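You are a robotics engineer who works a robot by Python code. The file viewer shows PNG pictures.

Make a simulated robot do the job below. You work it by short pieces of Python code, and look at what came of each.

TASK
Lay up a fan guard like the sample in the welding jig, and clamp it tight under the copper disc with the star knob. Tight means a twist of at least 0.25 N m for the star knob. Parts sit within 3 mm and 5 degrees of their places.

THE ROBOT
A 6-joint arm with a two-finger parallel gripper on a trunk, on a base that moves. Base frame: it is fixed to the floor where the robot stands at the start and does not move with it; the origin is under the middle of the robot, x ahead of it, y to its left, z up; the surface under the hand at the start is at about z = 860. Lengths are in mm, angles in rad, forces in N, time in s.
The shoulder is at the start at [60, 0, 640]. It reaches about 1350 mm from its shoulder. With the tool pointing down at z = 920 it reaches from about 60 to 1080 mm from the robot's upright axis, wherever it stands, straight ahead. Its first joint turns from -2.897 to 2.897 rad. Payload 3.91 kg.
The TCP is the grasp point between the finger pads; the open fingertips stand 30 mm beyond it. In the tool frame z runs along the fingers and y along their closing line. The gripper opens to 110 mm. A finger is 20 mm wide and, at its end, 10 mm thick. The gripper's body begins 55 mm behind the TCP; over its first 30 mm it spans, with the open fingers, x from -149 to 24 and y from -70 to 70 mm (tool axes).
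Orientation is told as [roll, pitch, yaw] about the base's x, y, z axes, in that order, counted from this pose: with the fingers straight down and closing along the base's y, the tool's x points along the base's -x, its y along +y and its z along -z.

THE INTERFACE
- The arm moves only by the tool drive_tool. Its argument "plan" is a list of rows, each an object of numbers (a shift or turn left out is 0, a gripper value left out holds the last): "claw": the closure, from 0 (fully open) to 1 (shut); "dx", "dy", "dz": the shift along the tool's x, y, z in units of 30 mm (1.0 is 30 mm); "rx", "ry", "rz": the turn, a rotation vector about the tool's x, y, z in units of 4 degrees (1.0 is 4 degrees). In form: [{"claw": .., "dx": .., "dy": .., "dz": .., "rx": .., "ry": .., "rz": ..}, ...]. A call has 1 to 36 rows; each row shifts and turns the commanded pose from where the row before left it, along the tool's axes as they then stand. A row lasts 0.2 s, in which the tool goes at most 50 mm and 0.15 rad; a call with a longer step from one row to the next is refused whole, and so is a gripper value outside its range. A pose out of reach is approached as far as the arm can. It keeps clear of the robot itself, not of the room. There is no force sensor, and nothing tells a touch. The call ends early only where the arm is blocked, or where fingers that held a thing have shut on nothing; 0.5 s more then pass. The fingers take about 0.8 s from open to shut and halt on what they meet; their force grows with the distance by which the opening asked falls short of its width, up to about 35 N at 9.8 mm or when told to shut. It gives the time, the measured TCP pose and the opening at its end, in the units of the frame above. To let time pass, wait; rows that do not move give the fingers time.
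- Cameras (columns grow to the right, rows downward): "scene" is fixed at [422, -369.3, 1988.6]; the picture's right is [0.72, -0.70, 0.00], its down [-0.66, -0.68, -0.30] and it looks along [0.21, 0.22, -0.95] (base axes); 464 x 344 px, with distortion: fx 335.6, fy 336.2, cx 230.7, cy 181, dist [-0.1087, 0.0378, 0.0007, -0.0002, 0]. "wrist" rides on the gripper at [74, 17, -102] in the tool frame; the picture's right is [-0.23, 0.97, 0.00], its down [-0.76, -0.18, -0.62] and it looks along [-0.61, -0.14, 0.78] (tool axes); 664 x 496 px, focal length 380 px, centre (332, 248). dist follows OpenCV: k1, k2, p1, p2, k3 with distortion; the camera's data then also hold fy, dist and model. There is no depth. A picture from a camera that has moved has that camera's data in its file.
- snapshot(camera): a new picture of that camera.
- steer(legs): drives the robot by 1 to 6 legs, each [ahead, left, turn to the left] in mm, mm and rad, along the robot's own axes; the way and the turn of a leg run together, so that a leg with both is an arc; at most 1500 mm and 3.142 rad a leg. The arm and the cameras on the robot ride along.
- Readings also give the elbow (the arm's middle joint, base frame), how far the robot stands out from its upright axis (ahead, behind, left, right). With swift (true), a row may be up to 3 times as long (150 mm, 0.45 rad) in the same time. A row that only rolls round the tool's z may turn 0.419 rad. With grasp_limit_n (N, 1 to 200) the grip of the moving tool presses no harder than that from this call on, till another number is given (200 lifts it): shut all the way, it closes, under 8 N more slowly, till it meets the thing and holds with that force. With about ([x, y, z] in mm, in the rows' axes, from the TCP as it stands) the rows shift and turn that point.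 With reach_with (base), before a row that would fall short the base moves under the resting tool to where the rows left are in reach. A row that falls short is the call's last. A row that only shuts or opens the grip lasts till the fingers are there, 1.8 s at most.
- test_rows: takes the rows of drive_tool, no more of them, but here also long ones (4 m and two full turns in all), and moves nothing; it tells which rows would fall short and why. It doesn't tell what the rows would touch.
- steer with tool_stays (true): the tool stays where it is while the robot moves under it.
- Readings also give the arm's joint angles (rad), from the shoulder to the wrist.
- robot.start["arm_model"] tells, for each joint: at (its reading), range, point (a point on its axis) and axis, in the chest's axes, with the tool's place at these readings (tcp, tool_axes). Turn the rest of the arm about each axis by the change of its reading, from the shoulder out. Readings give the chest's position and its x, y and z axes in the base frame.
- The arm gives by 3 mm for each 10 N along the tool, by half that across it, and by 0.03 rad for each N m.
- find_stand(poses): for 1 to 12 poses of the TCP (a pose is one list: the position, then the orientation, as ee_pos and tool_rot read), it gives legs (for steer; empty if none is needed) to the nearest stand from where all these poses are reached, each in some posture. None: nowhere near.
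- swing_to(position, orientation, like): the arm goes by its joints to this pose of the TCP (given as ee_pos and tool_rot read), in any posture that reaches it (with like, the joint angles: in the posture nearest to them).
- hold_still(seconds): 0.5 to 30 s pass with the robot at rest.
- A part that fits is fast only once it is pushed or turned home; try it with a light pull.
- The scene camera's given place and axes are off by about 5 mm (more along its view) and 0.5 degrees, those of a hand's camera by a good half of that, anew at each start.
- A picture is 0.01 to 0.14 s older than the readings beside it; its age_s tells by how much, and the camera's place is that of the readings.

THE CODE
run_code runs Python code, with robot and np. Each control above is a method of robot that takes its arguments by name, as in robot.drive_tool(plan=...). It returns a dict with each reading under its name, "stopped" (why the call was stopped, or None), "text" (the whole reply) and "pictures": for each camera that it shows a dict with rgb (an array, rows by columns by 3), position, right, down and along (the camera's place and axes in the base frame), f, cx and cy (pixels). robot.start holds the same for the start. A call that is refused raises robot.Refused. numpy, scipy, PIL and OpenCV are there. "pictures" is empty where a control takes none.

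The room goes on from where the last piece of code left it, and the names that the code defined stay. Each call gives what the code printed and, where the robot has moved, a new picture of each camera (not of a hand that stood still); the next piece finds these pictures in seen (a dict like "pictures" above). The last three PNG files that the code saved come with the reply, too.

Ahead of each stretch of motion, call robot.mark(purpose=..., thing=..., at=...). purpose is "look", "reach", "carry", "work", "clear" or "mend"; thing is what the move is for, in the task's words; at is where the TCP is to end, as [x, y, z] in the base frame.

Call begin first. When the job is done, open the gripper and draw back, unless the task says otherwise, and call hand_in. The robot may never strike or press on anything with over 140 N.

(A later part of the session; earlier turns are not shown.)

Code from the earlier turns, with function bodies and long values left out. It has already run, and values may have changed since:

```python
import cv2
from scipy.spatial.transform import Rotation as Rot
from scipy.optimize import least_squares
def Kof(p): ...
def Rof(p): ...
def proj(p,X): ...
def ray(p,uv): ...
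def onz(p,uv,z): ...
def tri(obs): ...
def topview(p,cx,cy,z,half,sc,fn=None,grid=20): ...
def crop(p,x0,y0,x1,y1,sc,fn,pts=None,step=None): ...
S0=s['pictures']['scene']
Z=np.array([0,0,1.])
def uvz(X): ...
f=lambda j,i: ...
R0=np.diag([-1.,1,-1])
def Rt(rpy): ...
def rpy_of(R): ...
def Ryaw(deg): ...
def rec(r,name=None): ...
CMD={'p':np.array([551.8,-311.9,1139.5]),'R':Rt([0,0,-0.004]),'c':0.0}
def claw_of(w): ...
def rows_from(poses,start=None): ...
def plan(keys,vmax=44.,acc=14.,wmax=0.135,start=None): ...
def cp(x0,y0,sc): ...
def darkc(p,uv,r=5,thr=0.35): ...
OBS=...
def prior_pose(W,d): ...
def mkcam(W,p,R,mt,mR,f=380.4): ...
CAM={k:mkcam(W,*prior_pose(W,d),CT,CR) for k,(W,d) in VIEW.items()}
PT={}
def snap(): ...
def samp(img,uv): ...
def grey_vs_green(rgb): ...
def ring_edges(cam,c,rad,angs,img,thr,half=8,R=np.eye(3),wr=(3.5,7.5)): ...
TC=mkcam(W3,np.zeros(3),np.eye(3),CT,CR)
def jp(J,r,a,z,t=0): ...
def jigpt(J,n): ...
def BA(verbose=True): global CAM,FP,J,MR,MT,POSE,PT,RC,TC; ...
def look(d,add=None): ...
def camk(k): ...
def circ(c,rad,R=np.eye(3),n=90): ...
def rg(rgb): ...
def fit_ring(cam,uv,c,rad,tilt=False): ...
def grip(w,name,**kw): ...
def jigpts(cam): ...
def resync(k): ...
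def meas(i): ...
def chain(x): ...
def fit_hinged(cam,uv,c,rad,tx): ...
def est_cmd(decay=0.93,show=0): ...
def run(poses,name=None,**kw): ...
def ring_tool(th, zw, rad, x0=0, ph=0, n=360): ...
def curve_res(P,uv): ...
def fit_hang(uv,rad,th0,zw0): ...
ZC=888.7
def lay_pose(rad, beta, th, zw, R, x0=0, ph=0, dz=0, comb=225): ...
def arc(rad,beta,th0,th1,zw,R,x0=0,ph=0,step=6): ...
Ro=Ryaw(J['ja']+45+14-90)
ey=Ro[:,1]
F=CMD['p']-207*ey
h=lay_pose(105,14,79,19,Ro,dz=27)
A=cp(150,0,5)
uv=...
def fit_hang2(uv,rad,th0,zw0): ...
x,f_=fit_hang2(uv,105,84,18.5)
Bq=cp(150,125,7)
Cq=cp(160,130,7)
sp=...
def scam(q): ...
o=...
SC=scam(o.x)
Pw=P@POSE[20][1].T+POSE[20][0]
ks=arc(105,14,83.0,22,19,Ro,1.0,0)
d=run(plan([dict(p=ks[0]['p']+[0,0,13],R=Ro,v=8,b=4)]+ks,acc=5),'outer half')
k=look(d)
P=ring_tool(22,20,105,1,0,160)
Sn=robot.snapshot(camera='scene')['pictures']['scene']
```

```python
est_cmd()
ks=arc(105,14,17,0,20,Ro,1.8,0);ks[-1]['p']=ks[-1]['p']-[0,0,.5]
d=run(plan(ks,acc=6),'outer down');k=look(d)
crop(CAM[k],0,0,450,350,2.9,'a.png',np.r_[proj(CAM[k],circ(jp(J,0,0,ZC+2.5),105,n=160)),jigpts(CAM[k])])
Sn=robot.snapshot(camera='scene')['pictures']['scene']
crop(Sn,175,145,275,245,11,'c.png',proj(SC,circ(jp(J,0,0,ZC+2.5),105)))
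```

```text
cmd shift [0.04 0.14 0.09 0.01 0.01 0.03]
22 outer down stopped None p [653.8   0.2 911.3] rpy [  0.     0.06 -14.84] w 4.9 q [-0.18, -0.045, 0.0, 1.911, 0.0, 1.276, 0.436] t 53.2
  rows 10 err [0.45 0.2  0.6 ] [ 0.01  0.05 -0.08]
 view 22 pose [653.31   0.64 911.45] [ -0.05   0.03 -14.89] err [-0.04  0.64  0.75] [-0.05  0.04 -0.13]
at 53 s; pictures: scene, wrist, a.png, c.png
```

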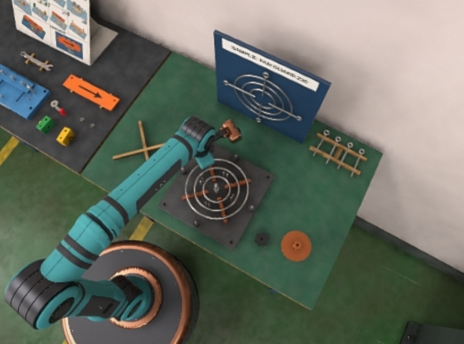

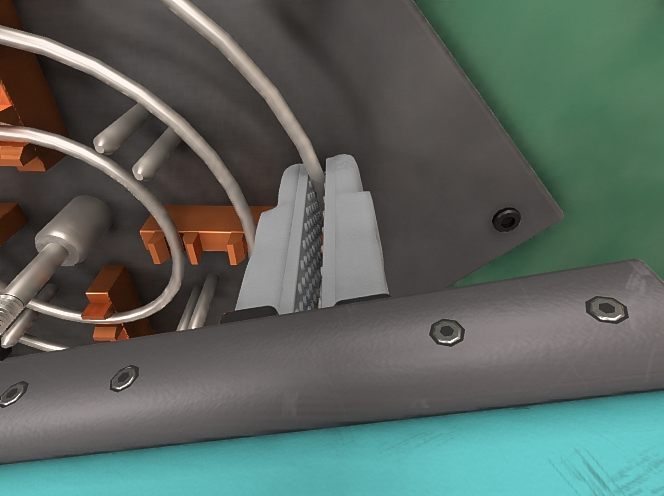

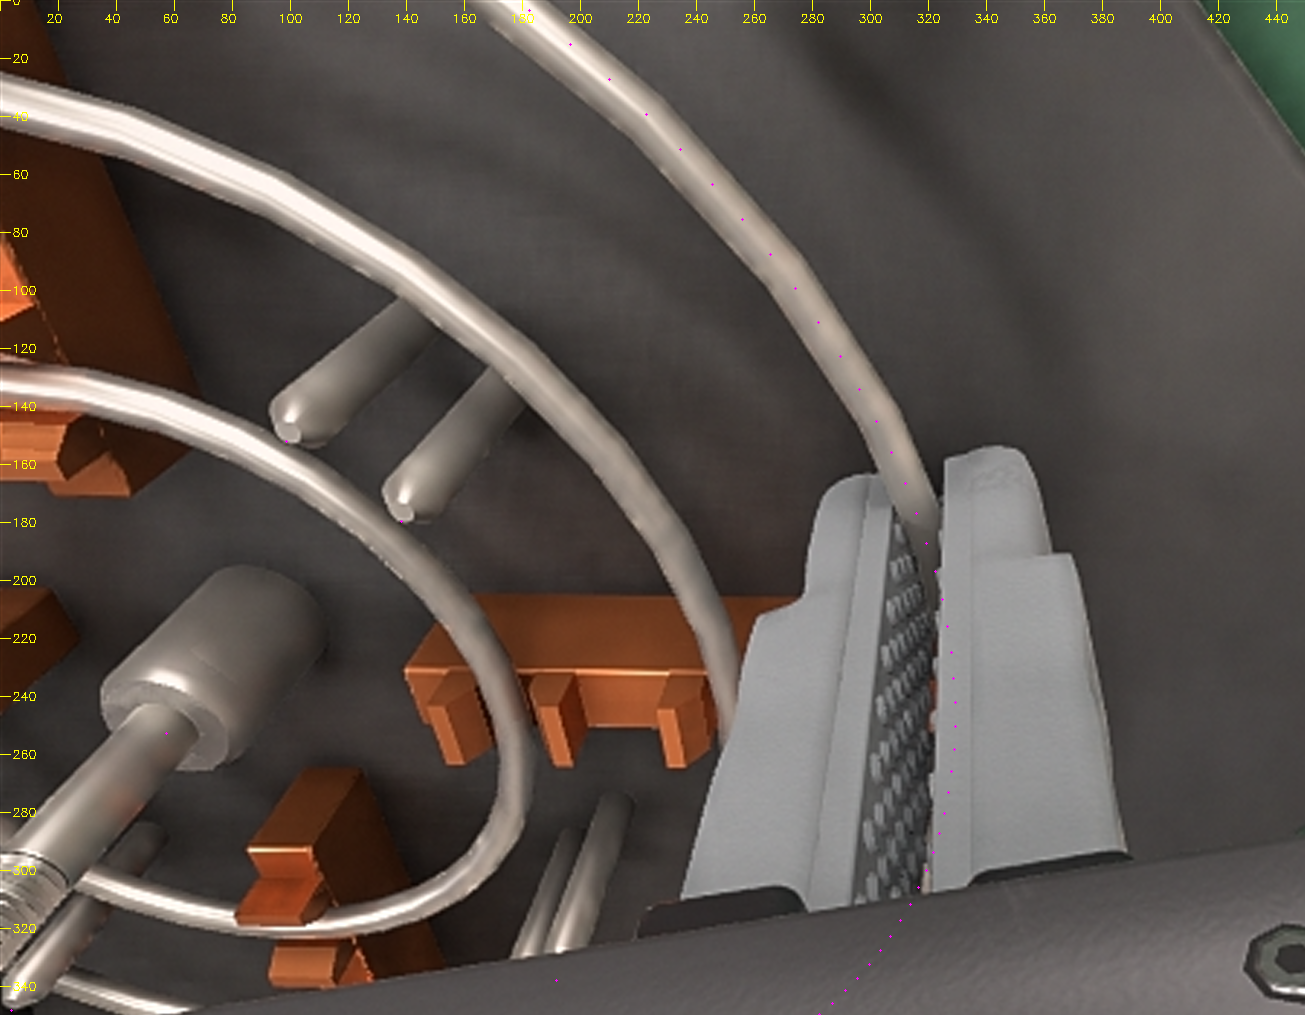

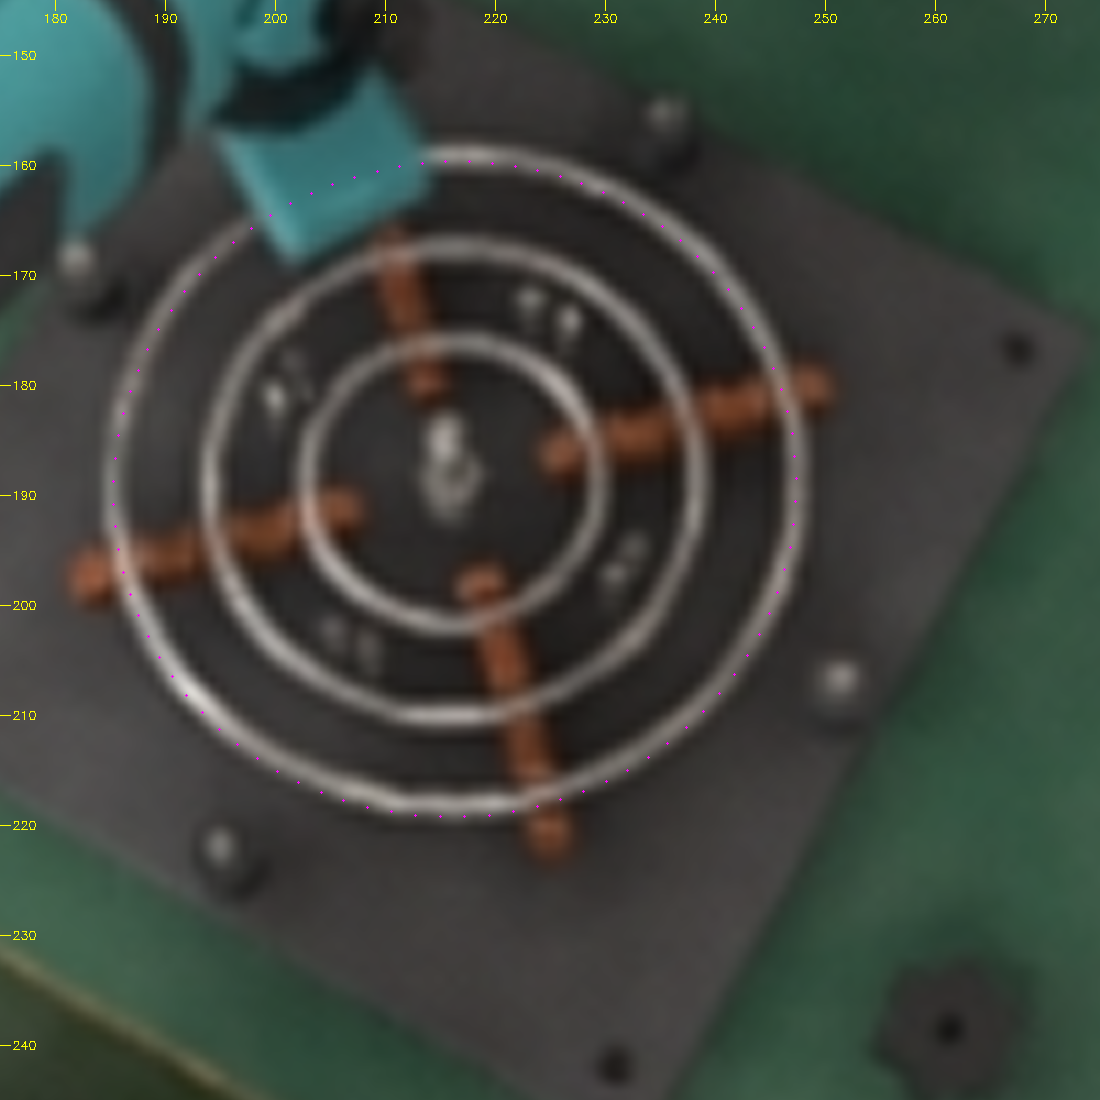

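```python
def scene_ring(rgb,rad,z):
    img=rgb[...,2].astype(float);out=[]
    for a in [a for a in range(0,360,5) if 10<=(a+45)%90<=80]:
        ss=np.arange(-8,8.01,.25);g=samp(img,proj(SC,[jp(J,rad+s_,a,z) for s_ in ss]));g=np.clip(g-(g.min()+.35*np.ptp(g)),0,None)
        out.append((a,(g*ss).sum()/g.sum()))
    o=np.array(out);a=np.radians(o[:,0]);M=np.c_[np.ones(len(a)),np.cos(a),np.sin(a),np.cos(2*a),np.sin(2*a)]
    return np.linalg.lstsq(M,o[:,1],rcond=None)[0],o
for rad in(45,75,105):
    c,o=scene_ring(Sn['rgb'],rad,ZC+2.5);print(rad,c)
print(o[::3].T)
TA=np.radians(J['ja']);U=np.array([np.cos(TA),np.sin(TA),0]);V=np.array([-np.sin(TA),np.cos(TA),0])
print('board bottom',uvz(onz(SC,[f(122,572),f(716,862)],860)))
for z in (1180,1210,1230): print(z,uvz(onz(SC,[f(97,88),f(908,460),f(919,442)],z)).ravel())
g3=lambda j,i:((j+.5)/3-.5,(i+.5)/3-.5)
print('table',uvz(onz(SC,[g3(1147,462),g3(935,928),g3(245,520),g3(515,158)],860)))
print('floor/skirting',uvz(onz(SC,[g3(1070,675),g3(1385,850)],0)),uvz(onz(SC,[g3(1075,648),g3(1388,822)],100)))
print('board foot, wrist',uvz(onz(CAM[20],[(470,281),(662,171)],860)))
A=cp(295,115,13)
SP=[(A(405,222),A(232,530)),(A(554,308),A(403,630)),(A(711,383),A(551,697)),(A(862,469),A(726,800))]
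for a,b in SP:
    X=uvz(onz(SC,[a,b],878));print(X.ravel(),np.linalg.norm(X[0]-X[1]),np.degrees(np.arctan2(*(X[0]-X[1])[1::-1])))
print('rails',uvz(onz(SC,[A(283,240),A(928,578),A(185,412),A(843,755),A(590,420),A(520,560)],875)))
crop(CAM[20],450,150,664,300,5,'a.png')
```

```text
45 [-0.09 -0.55  0.82 -0.06  0.09]
75 [-0.01  0.54  1.14  0.03  0.12]
105 [-0.6   2.14  0.91 -0.11 -1.  ]
[[  0.    15.    30.    60.    75.    90.   105.   120.   150.   165.   180.   195.   210.   240.   255.   270.   285.   300.   330.   345.  ]
 [  1.77   2.27   2.09  -3.23   1.5    1.2    0.59   0.58  -1.08  -2.2   -3.45  -4.1   -3.39  -2.88  -1.94  -1.64  -0.71   0.28   1.02   1.59]]
board bottom [[ 881.27  -92.58  860.  ]
 [ 885.8  -450.1   860.  ]]
1180 [ 918.78  -69.57 1180.    920.39 -447.49 1180.    930.68 -447.98 1180.  ]
1210 [ 895.74  -84.58 1210.    897.28 -448.29 1210.    907.19 -448.76 1210.  ]
1230 [ 880.37  -94.59 1230.    881.88 -448.82 1230.    891.53 -449.27 1230.  ]
table [[ 997.12 -729.76  860.  ]
 [ 382.92 -728.72  860.  ]
 [ 389.69  186.18  860.  ]
 [ 989.78  187.31  860.  ]]
floor/skirting [[ 1010.43  -961.11     0.  ]
 [  999.92 -1670.75     0.  ]] [[ 1028.42  -924.05   100.  ]
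 [ 1017.23 -1598.88   100.  ]]
board foot, wrist [[ 880.36 -386.64  860.  ]
 [ 881.35 -148.44  860.  ]]
[ 960.48 -510.32  878.    850.18 -506.7   878.  ] 110.36102609359683 -1.8776370480207043
[ 957.43 -558.17  878.    847.04 -560.23  878.  ] 110.40678486777429 1.0678309865255964
[ 958.81 -606.36  878.    849.64 -603.92  878.  ] 109.19303125487986 -1.2777080054155994
[ 956.3  -654.09  878.    846.47 -658.07  878.  ] 109.90411213897336 2.07478304446638
rails [[ 939.43 -482.38  875.  ]
 [ 936.94 -683.45  875.  ]
 [ 877.26 -480.44  875.  ]
 [ 876.29 -682.13  875.  ]
 [ 932.61 -581.02  875.  ]
 [ 883.83 -580.57  875.  ]]
at 53 s; pictures: a.png
```

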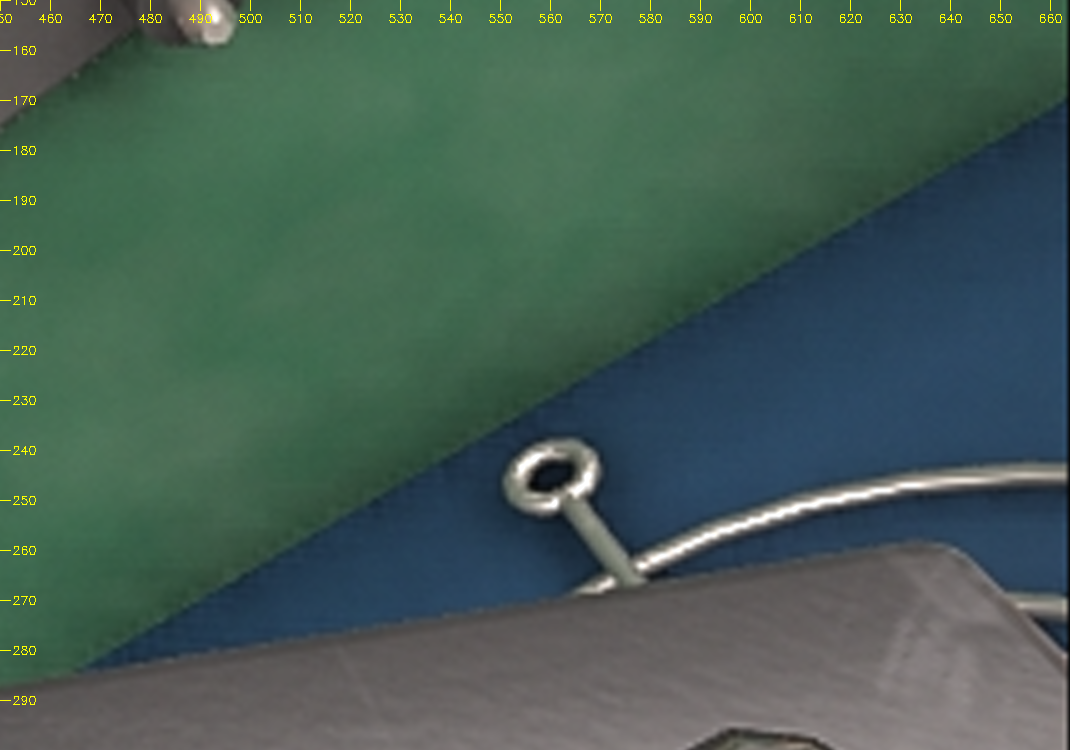

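```python
def scam_tool(k):
    p,R=POSE[k];M=Rof(SC)@R;c=dict(SC);c.update(position=R.T@(SC['position']-p),right=M[0],down=M[1],along=M[2]);return c
A=cp(175,145,11);B=cp(180,155,11)
for nm,a,b,c in(('near',A(300,262),B(527,420),Cq(406,756)),('far',A(432,188),B(702,327),Cq(505,662))):
    print(nm,tri([(scam_tool(22),a),(scam_tool(20),b),(scam_tool(0),c)]))
for z in(-55,-60,-65): print('grey body corner',onz(TC,[(640,260),(332,308),(0,357),(663,282)],z).ravel())
print('copper',[onz(scam_tool(1),[Bq(858,437),Bq(938,374),Bq(1066,503),Bq(1000,575)],z).round(0).tolist() for z in(-90,-130)])
print('wrist joint',onz(scam_tool(1),[Bq(570,572),Bq(835,500),Bq(932,730),Bq(655,825)],-205))
def box(x0,x1,y0,y1,z0,z1,st=8):
    out=[]
    for a in(x0,x1):
        for b in(y0,y1): out+=[[a,b,z] for z in np.arange(z0,z1+1,st)]
        for z in(z0,z1): out+=[[a,b,z] for b in np.arange(y0,y1+1,st)]
    for b in(y0,y1):
        for z in(z0,z1): out+=[[a,b,z] for a in np.arange(x0,x1+1,st)]
    return np.array(out,float)
crop(Sn,160,100,260,185,12,'a.png',proj(scam_tool(22),np.r_[box(-149,24,-70,70,-85,-55),[MT],circ([0,0,-205],45,n=30)]))
```

```text
near (array([ 19.24, -50.4 , -65.64]), [array([-0.1,  0. ]), array([-0.1,  0. ]), array([ 0.2, -0.1])])
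far (array([-24.29, -51.52, -71.04]), [array([0. , 0.2]), array([ 0. , -0.4]), array([-0. ,  0.2])])
grey body corner [ 22.35  55.01 -55.    22.47   8.52 -55.    23.36 -54.98 -55.    16.7   59.64 -55.  ]
grey body corner [ 27.69  50.82 -60.    27.79   9.77 -60.    28.58 -46.31 -60.    22.7   54.9  -60.  ]
grey body corner [ 33.03  46.62 -65.    33.12  11.01 -65.    33.8  -37.64 -65.    28.7   50.17 -65.  ]
copper [[[-107.0, 41.0, -90.0], [-143.0, 37.0, -90.0], [-141.0, -23.0, -90.0], [-107.0, -24.0, -90.0]], [[-95.0, 36.0, -130.0], [-128.0, 33.0, -130.0], [-126.0, -25.0, -130.0], [-94.0, -26.0, -130.0]]]
wrist joint [[  14.54   55.13 -205.  ]
 [ -53.22   18.39 -205.  ]
 [ -25.59  -45.13 -205.  ]
 [  46.66  -10.76 -205.  ]]
at 53 s; pictures: a.png
```

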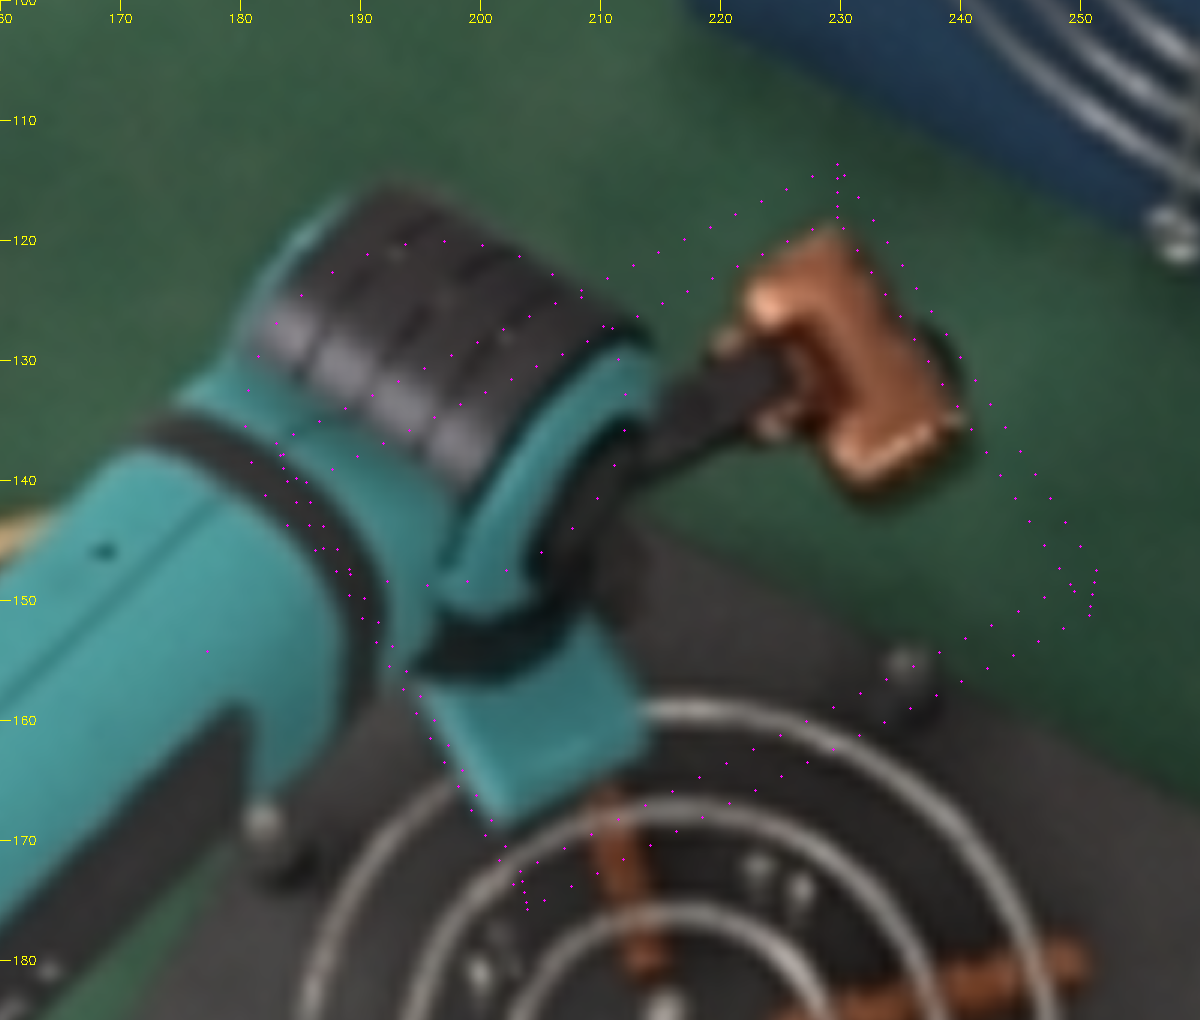

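```python
d=run(plan([dict(p=CMD['p']+[-2.0,-0.9,-0.6],v=2)]),'outer centred')
robot.mark(purpose='clear',thing='outer ring',at=[651,0,960])
d=grip(15,'release');est_cmd()
def W(u,v,z): return u*U+v*V+z*Z
def Rs(yaw,pitch=10,lat=0): return Rot.from_euler('ZXY',[yaw,-lat,pitch],degrees=True).as_matrix()@R0
G=np.array([0,0,25.5]);YP=J['ja']-180
def K(g,R,**kw): return dict(p=np.asarray(g)-R@G,R=R,**kw)
def check(poses):
    ps=poses[::-1][::int(np.ceil(len(poses)/36))][::-1];t=robot.test_rows(plan=rows_from(ps))['text'];print(len(poses),t);assert t.startswith('every')
p0=CMD['p'].copy()
ks=[dict(p=[p0[0],p0[1],945],v=18,b=15),K(W(655,-270,985),Rs(-55,3),b=50),K(W(770,-540,985),Rs(-125,8),b=60),K(W(913,-640,950),Rs(YP+2),v=36)]
ps=plan(ks,wmax=.145);check(ps)
robot.mark(purpose='reach',thing='spoke',at=K(W(913,-656,878),Rs(YP+2))['p'].tolist())
d=run(ps,'over spokes');k=look(d)
crop(CAM[k],0,0,664,360,2,'a.png')
```

```text
23 outer centred stopped None p [651.7   0.4 912.4] rpy [  0.11  -0.17 -14.73] w 4.9 q [-0.18, -0.051, 0.0, 1.916, 0.0, 1.269, 0.435] t 53.9
  rows 2 err [0.35 1.3  2.3 ] [ 0.06 -0.2   0.04]
24 release stopped None p [651.8   0.8 910.6] rpy [  0.11  -0.17 -14.73] w 14.9 q [-0.18, -0.051, 0.0, 1.922, 0.0, 1.265, 0.435] t 54.4
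  rows 1 err [0.45 1.7  0.5 ] [ 0.06 -0.2   0.04]
cmd shift [ 0.11  0.37  0.5   0.01 -0.04 -0.  ]
24 every row is in reach
25 over spokes stopped None p [1050.8 -361.2  975.5] rpy [  -0.34   10.14 -161.86] w 14.9 q [0.291, 0.681, 0.0, 0.771, 0.105, 1.543, 2.536] t 60.4
  rows 24 err [-0.42 -0.3   0.39] [ 0.37 -0.03 -0.02]
 view 25 pose [1050.65 -359.39  975.25] [  -0.38   10.06 -161.91] err [-0.56  1.52  0.14] [ 0.37  0.05 -0.06]
at 60 s; pictures: scene, wrist, a.png
```

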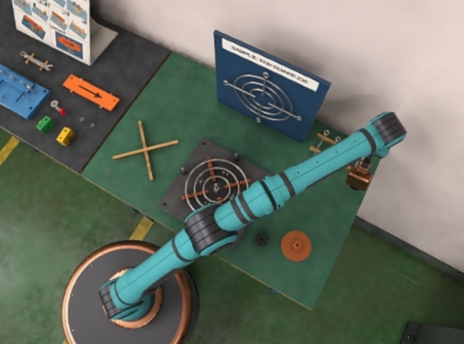

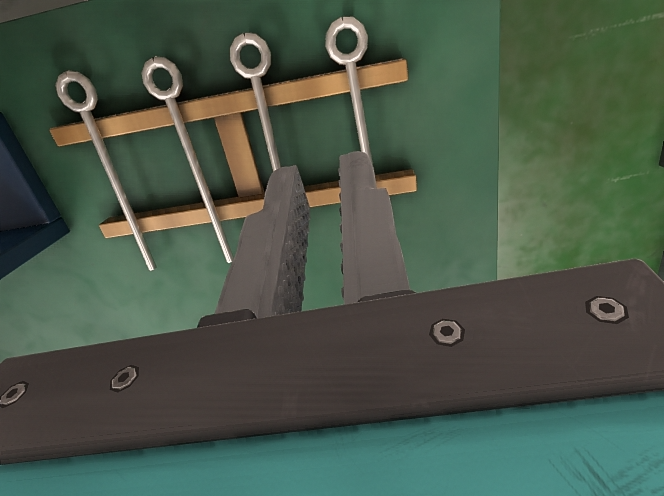

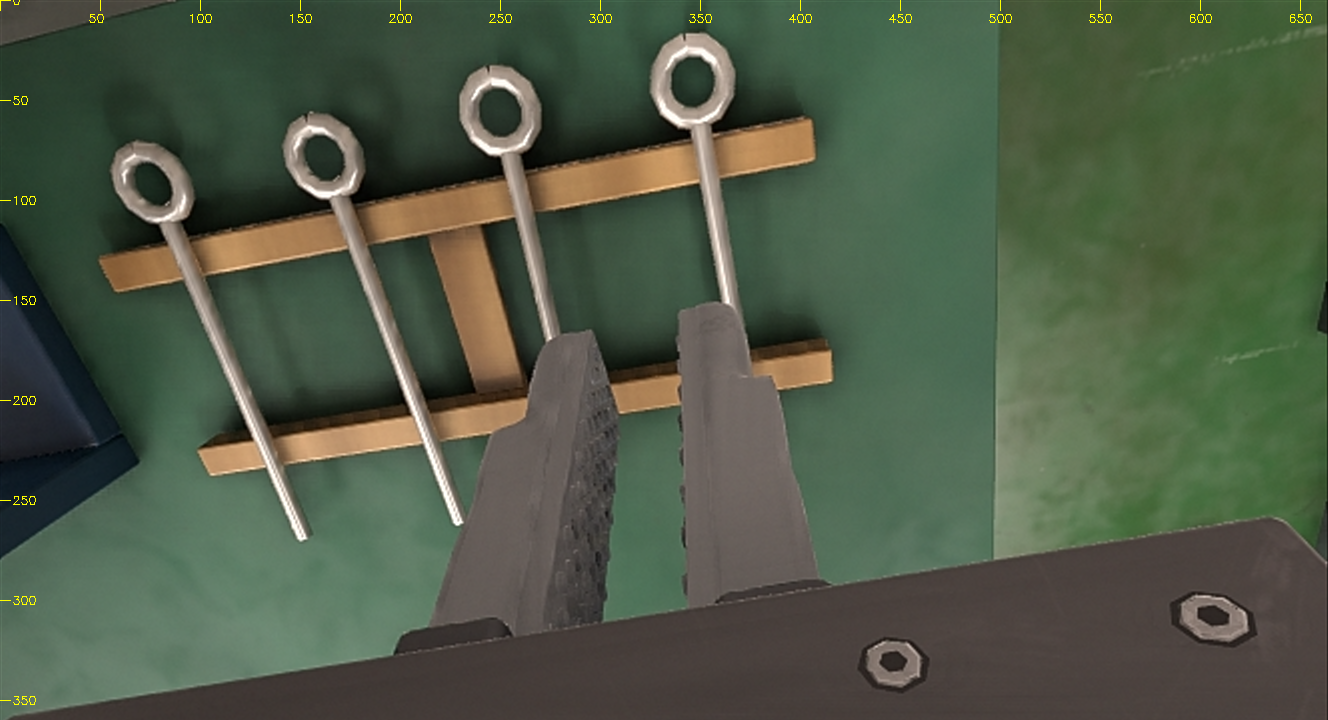

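```python
def blue(rgb): return cv2.GaussianBlur(rgb[...,2].astype(float),(0,0),.5)
def metal(rgb):
    x=cv2.GaussianBlur(rgb.astype(float),(0,0),.5);return np.minimum(x[...,0],x[...,2])
def edge_at(img,cam,X,n,lo,hi,sign):
    ss=np.arange(lo,hi,.05);uv=proj(cam,X+ss[:,None]*n);g=np.gradient(np.log(samp(img,uv)+25))*sign;i=g.argmax();return ss[i],g[i]
def eye_fit(cam,c,img=None,R=np.eye(3),re=9.0,adir=0,it=3,angs=range(-150,151,10)):
    img=metal(cam['rgb']) if img is None else img;c=np.array(c,float)
    for _ in range(it):
        rows=[];b=[]
        for a in np.radians(np.array(angs)+adir):
            e=R@[np.cos(a),np.sin(a),0];t=R@[-np.sin(a),np.cos(a),0];X=c+re*e
            n=np.cross(t,X-cam['position']);n/=np.linalg.norm(n);n*=np.sign(n@e)
            s1,_g=edge_at(img,cam,X,n,1,4.5,-1);rows.append([n@R[:,0],n@R[:,1],n@e]);b.append(s1-2.5)
        rows=np.array(rows);b=np.array(b);o=least_squares(lambda q:rows@q-b,np.zeros(3),loss='cauchy',f_scale=.2)
        c=c+R[:,:2]@o.x[:2]
    return c,re+o.x[2],np.std(o.fun)
def rod_pts(cam,c,dr,ss,img=None,half=5.5):
    img=metal(cam['rgb']) if img is None else img;out=[]
    for s_ in ss:
        X=c+s_*dr;n=np.cross(dr,X-cam['position']);n/=np.linalg.norm(n)
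        a,_=edge_at(img,cam,X,n,-half,-.3,1);b,_=edge_at(img,cam,X,n,.3,half,-1)
        if 3.6<b-a<6: out.append((*proj(cam,X+n*(a+b)/2),b-a))
    return np.array(out)
def spoke_fit(cam,c,dr,ss):
    c,re,sd=eye_fit(cam,c,adir=np.degrees(np.arctan2(-dr[1],-dr[0])))
    for _ in range(2):
        rp=rod_pts(cam,c,dr,ss);X=onz(cam,rp[:,:2],c[2]);v=X-c;v/=np.linalg.norm(v,axis=1,keepdims=True);dr=np.median(v,0);dr/=np.linalg.norm(dr)
    print('eye',uvz(c),'re',round(re,2),round(sd,2),'dir',round(np.degrees(np.arctan2(-dr@V,-dr@U)),2),'n',len(rp),'w',np.median(rp[:,2]))
    return c,dr
A=cp(0,0,2);cam=CAM[25];SPK={}
for i,(a,b) in enumerate([((152,183),(303,538)),((324,156),(459,523)),((500,110),(553,335)),((692,80),(730,300))]):
    X=onz(cam,[A(*a),A(*b)],877.5);dr=X[1]-X[0];print(np.linalg.norm(dr));dr/=np.linalg.norm(dr)
    SPK[i]=spoke_fit(cam,X[0],dr,np.arange(32,58,2))
    X,e_=tri([(cam,proj(cam,SPK[i][0])),(SC,SP[i][0])]);print('   with scene',uvz(X),e_)
print('rails',uvz(onz(cam,[A(812,122),A(814,160),A(831,351),A(832,380),A(100,262),A(212,474)],875)))
print('bar',uvz(onz(cam,[A(430,237),A(481,227),A(478,390),A(524,384)],866)))
print('board',uvz(onz(cam,[A(138,462),A(124,433),A(0,222)],860)),'table',uvz(onz(cam,[A(998,10),A(994,555),A(0,44),A(170,0)],860)))
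for rad in(45,75,105): print(scene_ring(seen['scene']['rgb'],rad,ZC+2.5)[1][:32:3,1])
crop(cam,30,0,430,290,3.2,'a.png',proj(cam,np.concatenate([np.r_[circ(c,9,n=16),c+np.outer(np.arange(10,111,10),dr)] for c,dr in SPK.values()])))
```

```text
109.2734995274975
eye [ 962.15 -511.76  877.5 ] re 7.73 0.18 dir -3.14 n 5 w 5.0500000000000105
   with scene [ 962.12 -510.37  875.41] [array([0.2, 0.1]), array([-0., -0.])]
109.56865895318333
eye [ 959.51 -559.13  877.5 ] re 7.81 0.17 dir 0.17 n 11 w 4.900000000000011
   with scene [ 959.35 -558.23  875.14] [array([0.5, 0.3]), array([-0. , -0.1])]
56.75063413753713
eye [ 960.92 -606.35  877.5 ] re 7.76 0.17 dir -1.86 n 13 w 4.90000000000001
   with scene [ 960.68 -606.28  875.4 ] [array([1. , 0.4]), array([-0.1, -0.1])]
53.26878696119879
eye [ 958.27 -653.55  877.5 ] re 7.81 0.18 dir 1.27 n 11 w 5.200000000000009
   with scene [ 958.1  -654.03  875.23] [array([1.1, 0.1]), array([-0.1, -0.1])]
rails [[ 944.42 -680.74  875.  ]
 [ 935.8  -680.38  875.  ]
 [ 885.79 -680.25  875.  ]
 [ 877.18 -679.79  875.  ]
 [ 946.42 -484.77  875.  ]
 [ 879.45 -484.62  875.  ]]
bar [[ 934.88 -575.05  866.  ]
 [ 934.81 -590.02  866.  ]
 [ 889.02 -574.5   866.  ]
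 [ 888.44 -589.11  866.  ]]
board [[ 882.32 -448.75  860.  ]
 [ 893.08 -449.69  860.  ]
 [ 961.41 -448.93  860.  ]] table [[ 959.43 -729.1   860.  ]
 [ 798.77 -730.04  860.  ]
 [1001.55 -476.57  860.  ]
 [1001.57 -526.47  860.  ]]
[-0.34 -0.05  0.1   1.08  0.94  0.43  0.98  0.52  1.04  0.51  0.73]
[ 1.13  1.24  1.02  2.04  1.08  1.39  0.34  0.32  0.23 -0.17 -4.17]
[ 0.96  1.53  1.6   0.61  0.72  0.84  0.46  0.24 -0.14 -0.35  5.5 ]
at 60 s; pictures: a.png
```

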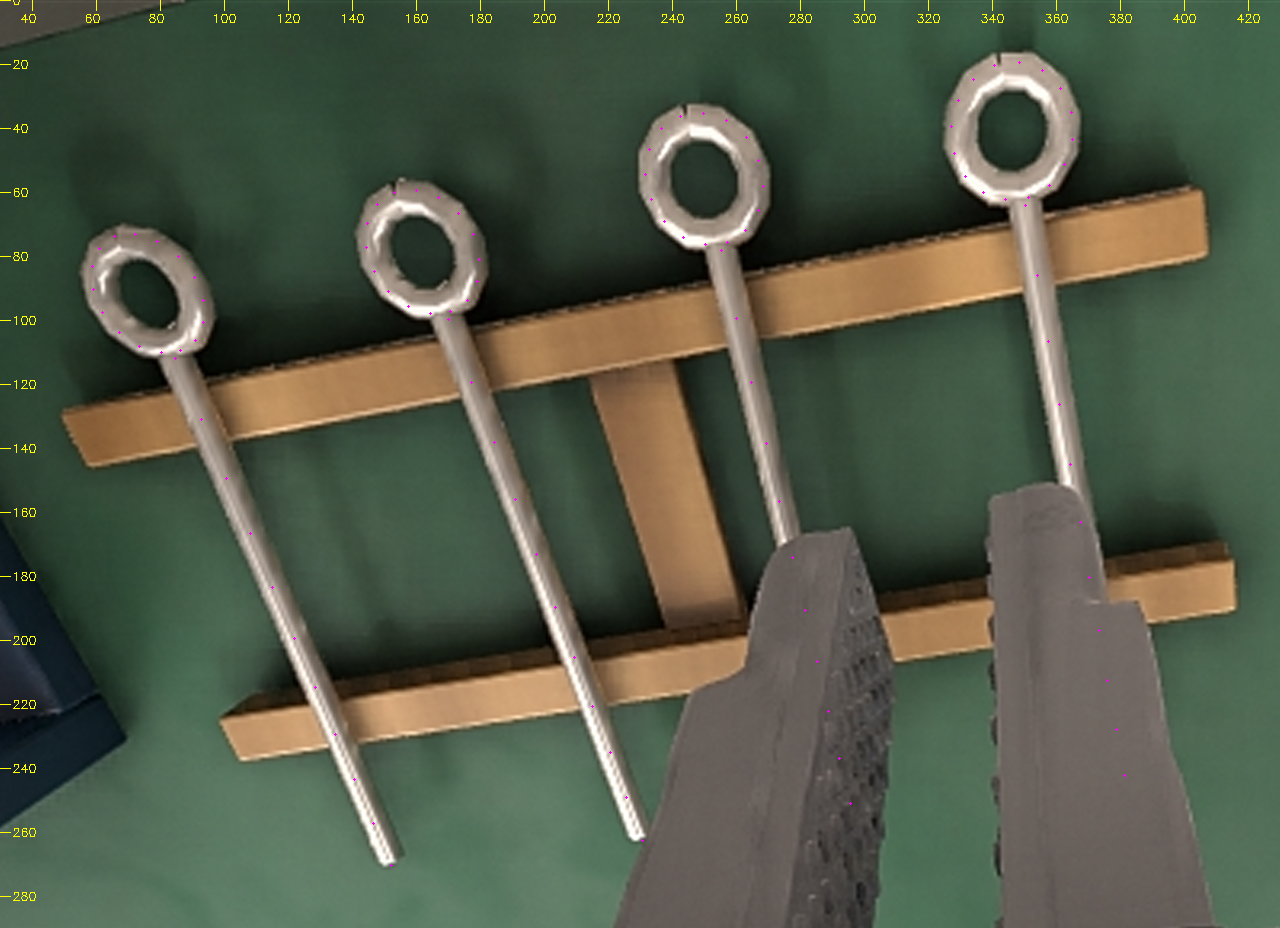

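```python
ZS=875.8
for i in SPK: SPK[i]=(onz(cam,proj(cam,SPK[i][0]),ZS),SPK[i][1])
OBS[25]={'eye%d'%i:tuple(proj(cam,SPK[i][0])) for i in SPK}
def spoke_grasp(i,lat=0):
    c,dr=SPK[i];yaw=np.degrees(np.arctan2(dr[1],dr[0]));return c+44.5*dr,Rs(yaw,10,lat)
est_cmd()
g,R=spoke_grasp(3)
d=run(plan([K(g+18*Z,R,v=24,b=12,w=18),K(g,R,v=9)]),'at spoke 4');k=look(d)
def check_spoke(k,i,kh):
    c,dr=spoke_fit(CAM[k],SPK[i][0],SPK[i][1],np.arange(13,34,1.5))
    X,e_=tri([(CAM[k],proj(CAM[k],c)),(CAM[kh],OBS[kh]['eye%d'%i])]);print('tri',uvz(X),e_)
    p,R=POSE[k];print('in tool: eye',R.T@(c-p),'grasp',R.T@(c+44.5*dr-p),'dir',R.T@dr)
    OBS[k]={'eye%d'%i:tuple(proj(CAM[k],c))}
    return c,dr
eye_fit.__defaults__=(None,np.eye(3),7.9,0,3,range(-150,151,10))
c,dr=check_spoke(k,3,25)
c2_,dr2=spoke_fit(CAM[k],SPK[2][0],SPK[2][1],np.arange(32,70,2));OBS[k]['eye2']=tuple(proj(CAM[k],c2_));print(tri([(CAM[k],OBS[k]['eye2']),(CAM[25],OBS[25]['eye2'])]))
crop(CAM[k],50,0,450,340,3,'a.png',proj(CAM[k],np.concatenate([np.r_[circ(c,7.9,n=16),c+np.outer(np.arange(10,111,10),dr)] for c,dr in ((c,dr),(c2_,dr2))])))
```

```text
cmd shift [-0.05  0.31 -0.23  0.05 -0.    0.01]
26 at spoke 4 stopped None p [1056.5 -374.4  900.1] rpy [  -0.29   10.14 -162.49] w 17.4 q [0.304, 0.681, 0.0, 0.906, 0.108, 1.41, 2.519] t 62.1
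  rows 6 err [ 0.51  0.16 -0.81] [ 0.31 -0.05  0.07]
 view 26 pose [1056.96 -373.57  900.38] [  -0.36   10.12 -162.43] err [ 0.97  0.99 -0.53] [ 0.38 -0.    0.15]
eye [ 959.04 -653.95  875.8 ] re 7.62 0.15 dir 1.33 n 14 w 5.250000000000009
tri [ 958.62 -653.43  871.9 ] [array([0.4, 1.2]), array([-0.2, -0.8])]
in tool: eye [43.4   1.38 32.7 ] grasp [-0.4   1.31 24.89] dir [-0.98 -0.   -0.18]
eye [ 961.65 -606.98  875.8 ] re 7.58 0.14 dir -1.78 n 4 w 5.25000000000001
(array([1092.02, -312.3 ,  871.54]), [array([0.4, 1.1]), array([-0.2, -0.8])])
at 62 s; pictures: scene, wrist, a.png
```

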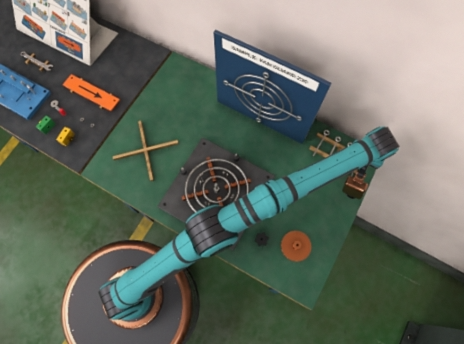

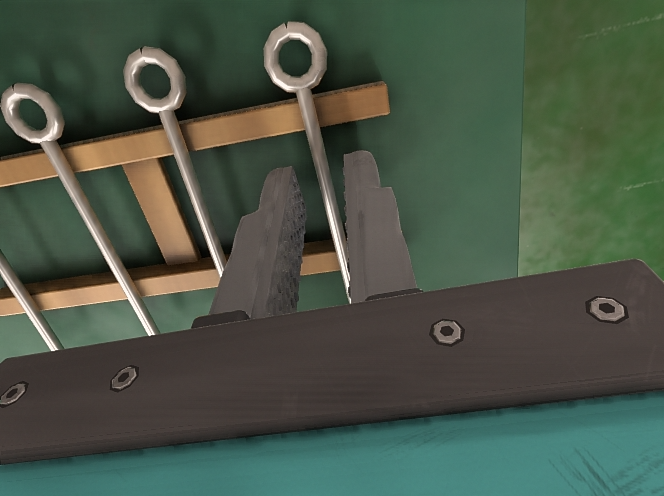

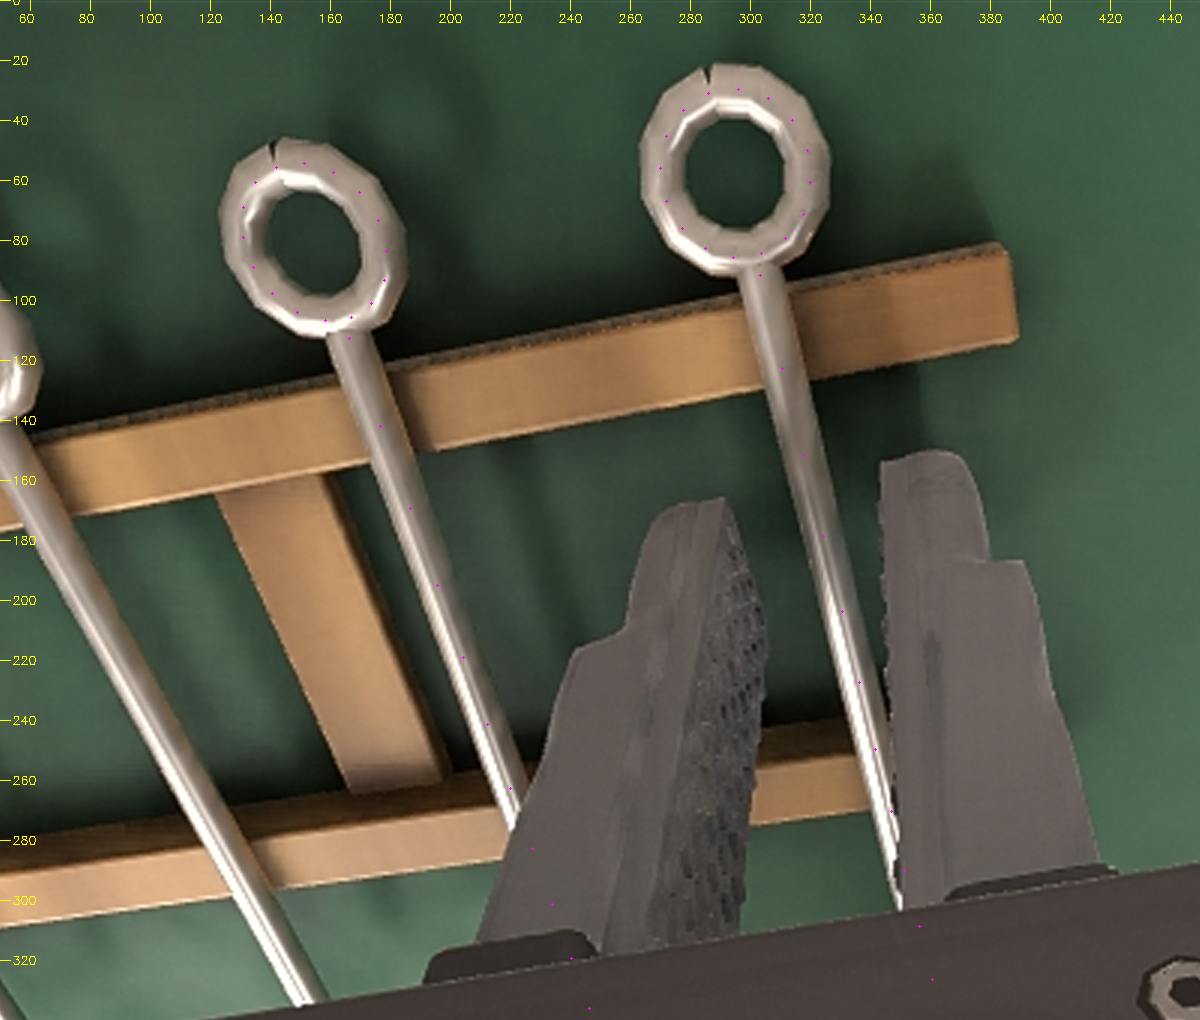

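```python
A=cp(50,0,3);B=cp(30,0,3.2)
OBS[26].update(rl1=A(1007,252),rl2=A(1018,341));OBS[25].update(rl1=B(1204,195),rl2=B(1208,256))
for i in range(4): PT['eye%d'%i]=SPK[i][0]
BA(False);print({n:uvz(PT[n]) for n in('eye2','eye3','rl1','rl2')})
ZS=872.6
for i in SPK: SPK[i]=(onz(CAM[25],OBS[25]['eye%d'%i],ZS),SPK[i][1])
c,dr=check_spoke(26,3,25)
dl=c+44.5*dr-POSE[26][0]-POSE[26][1]@(G-[0,0,.3]);print(dl)
d=run(plan([dict(p=CMD['p']+dl,v=4)]),'sink')
d=grip(0,'grip spoke');k=look(d)
def spoke_in_hand(k,lat=0,show=True):
    # rod lies in the plane y=0; its pitch is the grasp's; the eye's size gives the range
    cam=dict(TC);cam['rgb']=CAM[k]['rgb'];Rl=Rs(0,10,lat).T;dr=Rl[:,0]
    c,re,sd=eye_fit(cam,G-44.5*dr,R=Rl,adir=180);rp=rod_pts(cam,c,dr,np.arange(13,32,1.5))
    print('eye at nominal depth',c,'re',round(re,2),round(sd,2))
    uv=proj(cam,c);dd=ray(cam,uv)[0];c0=MT-dd*MT[1]/dd[1];print('eye on y=0',c0)
    if len(rp): dd=ray(cam,rp[:,:2]);n=Rl[:,2];X=MT+dd*(((c-MT)@n)/(dd@n))[:,None];print('rod y',X[:,1])
    if show: crop(cam,220,0,400,220,5,'a.png',proj(cam,np.r_[circ(c,7.9,Rl,n=16),c+np.outer(np.arange(10,60,5),dr)]))
    return c
ce=spoke_in_hand(k);check_spoke(k,3,25);del OBS[k]
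```

```text
rms 0.6514368072412995 max 3.822549271997267 mount [-5.35  0.63  5.25 -0.12  0.   -0.03] sd [0.23 0.14 0.61 0.04 0.06 0.05] fing [-0.25  0.62 -0.11]
{'jx': 624.84, 'jy': -100.87, 'ja': 16.22, 'pr': 134.82, 'pz': 909.37, 'postz': 894.11, 'sr': 183.51, 'sz': 872.61, 'studz': 942.88, 'bossz': 895.85, 'gr': 59.83, 'gs': 6.22, 'gz': 906.1} sd [0.31 0.22 0.06 0.18 0.71] rings [545.98 190.39 875.32]
{'eye2': array([ 961.36, -604.22,  869.8 ]), 'eye3': array([ 958.61, -653.18,  868.73]), 'rl1': array([ 944.12, -681.94,  861.36]), 'rl2': array([ 935.31, -681.3 ,  868.5 ])}
eye [ 958.66 -653.71  872.6 ] re 7.86 0.16 dir 1.31 n 13 w 5.20000000000001
tri [ 958.62 -653.17  868.77] [array([-0., -0.]), array([0., 0.])]
in tool: eye [42.81  0.94 35.88] grasp [-1.    0.87 28.07] dir [-0.98 -0.   -0.18]
[-0.2  -0.95 -3.01]
27 sink stopped None p [1054.5 -374.9  898.1] rpy [  -0.29   10.08 -162.49] w 17.4 q [0.304, 0.679, 0.0, 0.915, 0.108, 1.403, 2.517] t 63.0
  rows 2 err [-1.3   0.61  0.19] [0.29 0.   0.07]
28 grip spoke stopped None p [1054.6 -374.9  898.3] rpy [   0.     10.14 -162.49] w 3.5 q [0.304, 0.675, 0.0, 0.92, 0.105, 1.395, 2.517] t 63.6
  rows 1 err [-1.2   0.61  0.39] [ 0.04 -0.13  0.02]
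 view 28 pose [1055.31 -374.82  898.3 ] [  -0.02   10.16 -162.5 ] err [-0.48  0.69  0.39] [ 0.06 -0.15  0.02]
eye at nominal depth [44.28 -0.26 33.31] re 7.96 0.25
eye on y=0 [44.59  0.   31.58]
rod y [-0.11 -0.08 -0.13 -0.16 -0.23 -0.28 -0.13 -0.16 -0.21 -0.23 -0.26 -0.26 -0.11]
eye [ 958.07 -653.18  872.6 ] re 8.01 0.25 dir 1.61 n 14 w 5.325000000000009
tri [ 958.36 -653.24  873.08] [array([-0.2, -1. ]), array([0.1, 0.7])]
in tool: eye [44.16 -0.36 34.02] grasp [ 0.36 -0.12 26.17] dir [-0.98  0.01 -0.18]
at 64 s; pictures: scene, wrist, a.png
```

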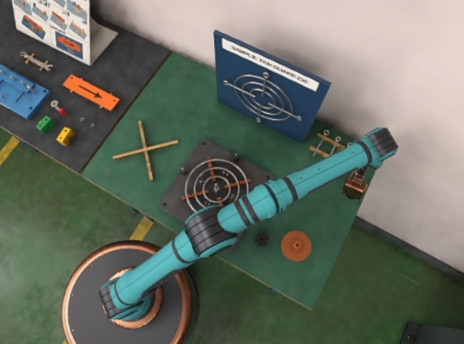

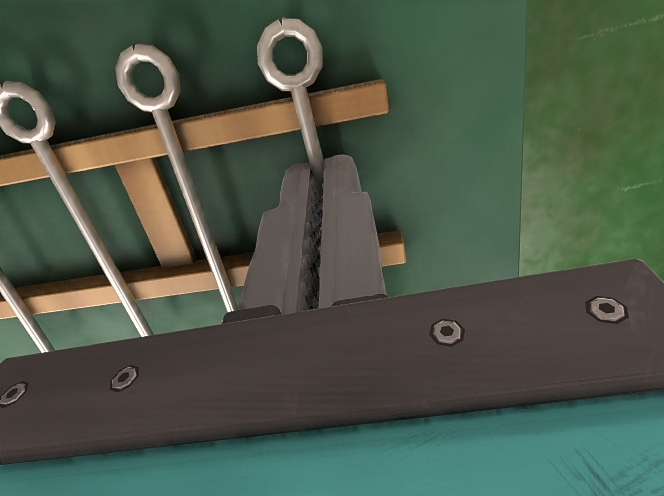

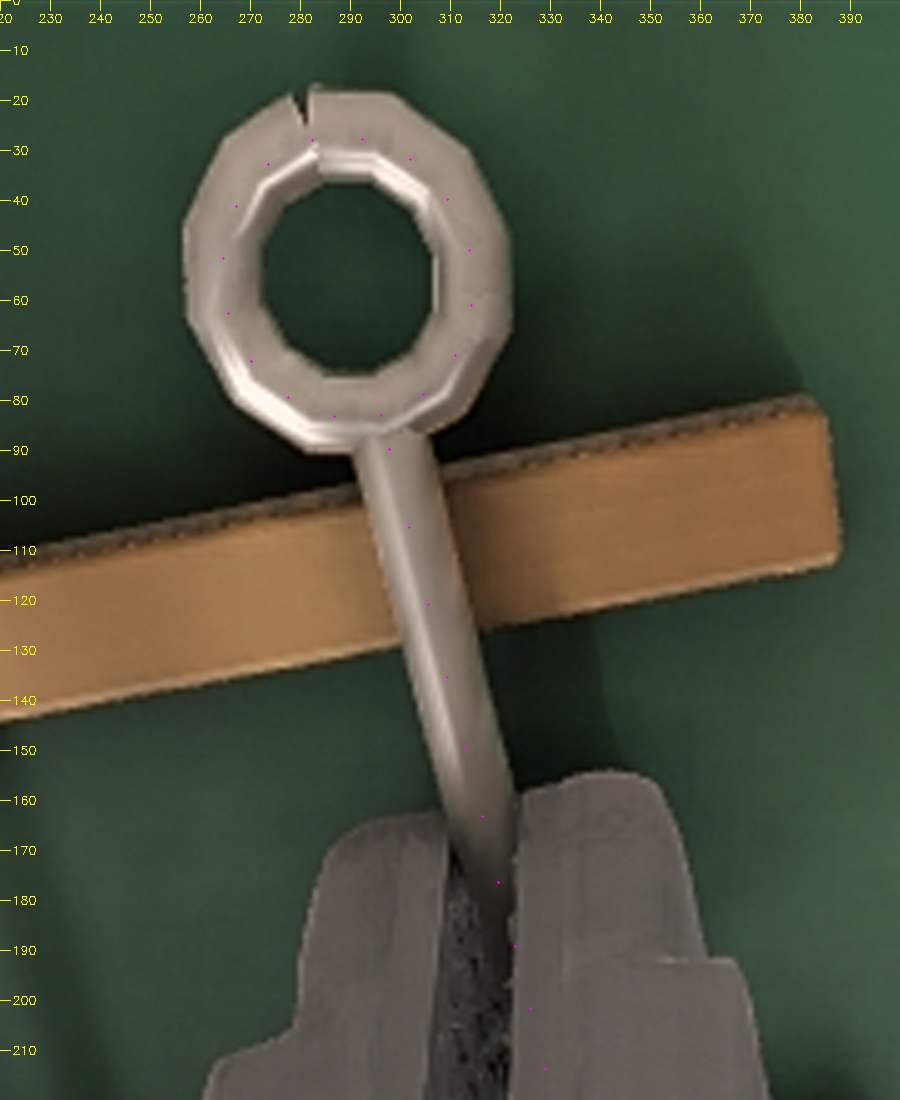

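```python
est_cmd()
ZP=ZC+7.5
def place_R(side,lat=0): return Rs({'F':-180,'L':-90,'N':0,'R':90}[side]+J['ja'],10,lat)
gp=jp(J,90.4,270,ZP)
robot.mark(purpose='carry',thing='spoke',at=K(gp,place_R('R'))['p'].tolist())
g0=CMD['p']+CMD['R']@G
d=run(plan([K(g0+22*Z,CMD['R'],v=14,b=10),K(g0+70*Z-75*U+25*V,Rs(YP+22),v=36)]),'spoke lifted');k=look(d)
ce=spoke_in_hand(k)
```

```text
cmd shift [ 0.02  0.43 -0.26  0.08 -0.02  0.03]
29 spoke lifted stopped None p [ 976.6 -374.9  967.9] rpy [  -0.11    9.97 -141.86] w 3.5 q [0.339, 0.538, 0.0, 1.026, 0.147, 1.482, 2.129] t 65.9
  rows 8 err [-0.97 -1.5   0.25] [ 0.07  0.09 -0.06]
 view 29 pose [ 976.53 -373.53  967.19] [  -0.07    9.89 -141.91] err [-1.04 -0.13 -0.46] [-0.01  0.13 -0.12]
eye at nominal depth [44.49 -0.24 33.35] re 7.89 0.39
eye on y=0 [44.78  0.   31.72]
rod y [-0.29 -0.37 -0.24 -0.29 -0.34 -0.22 -0.24 -0.11 -0.27 -0.19 -0.22 -0.24 -0.24]
at 66 s; pictures: scene, wrist, a.png
```

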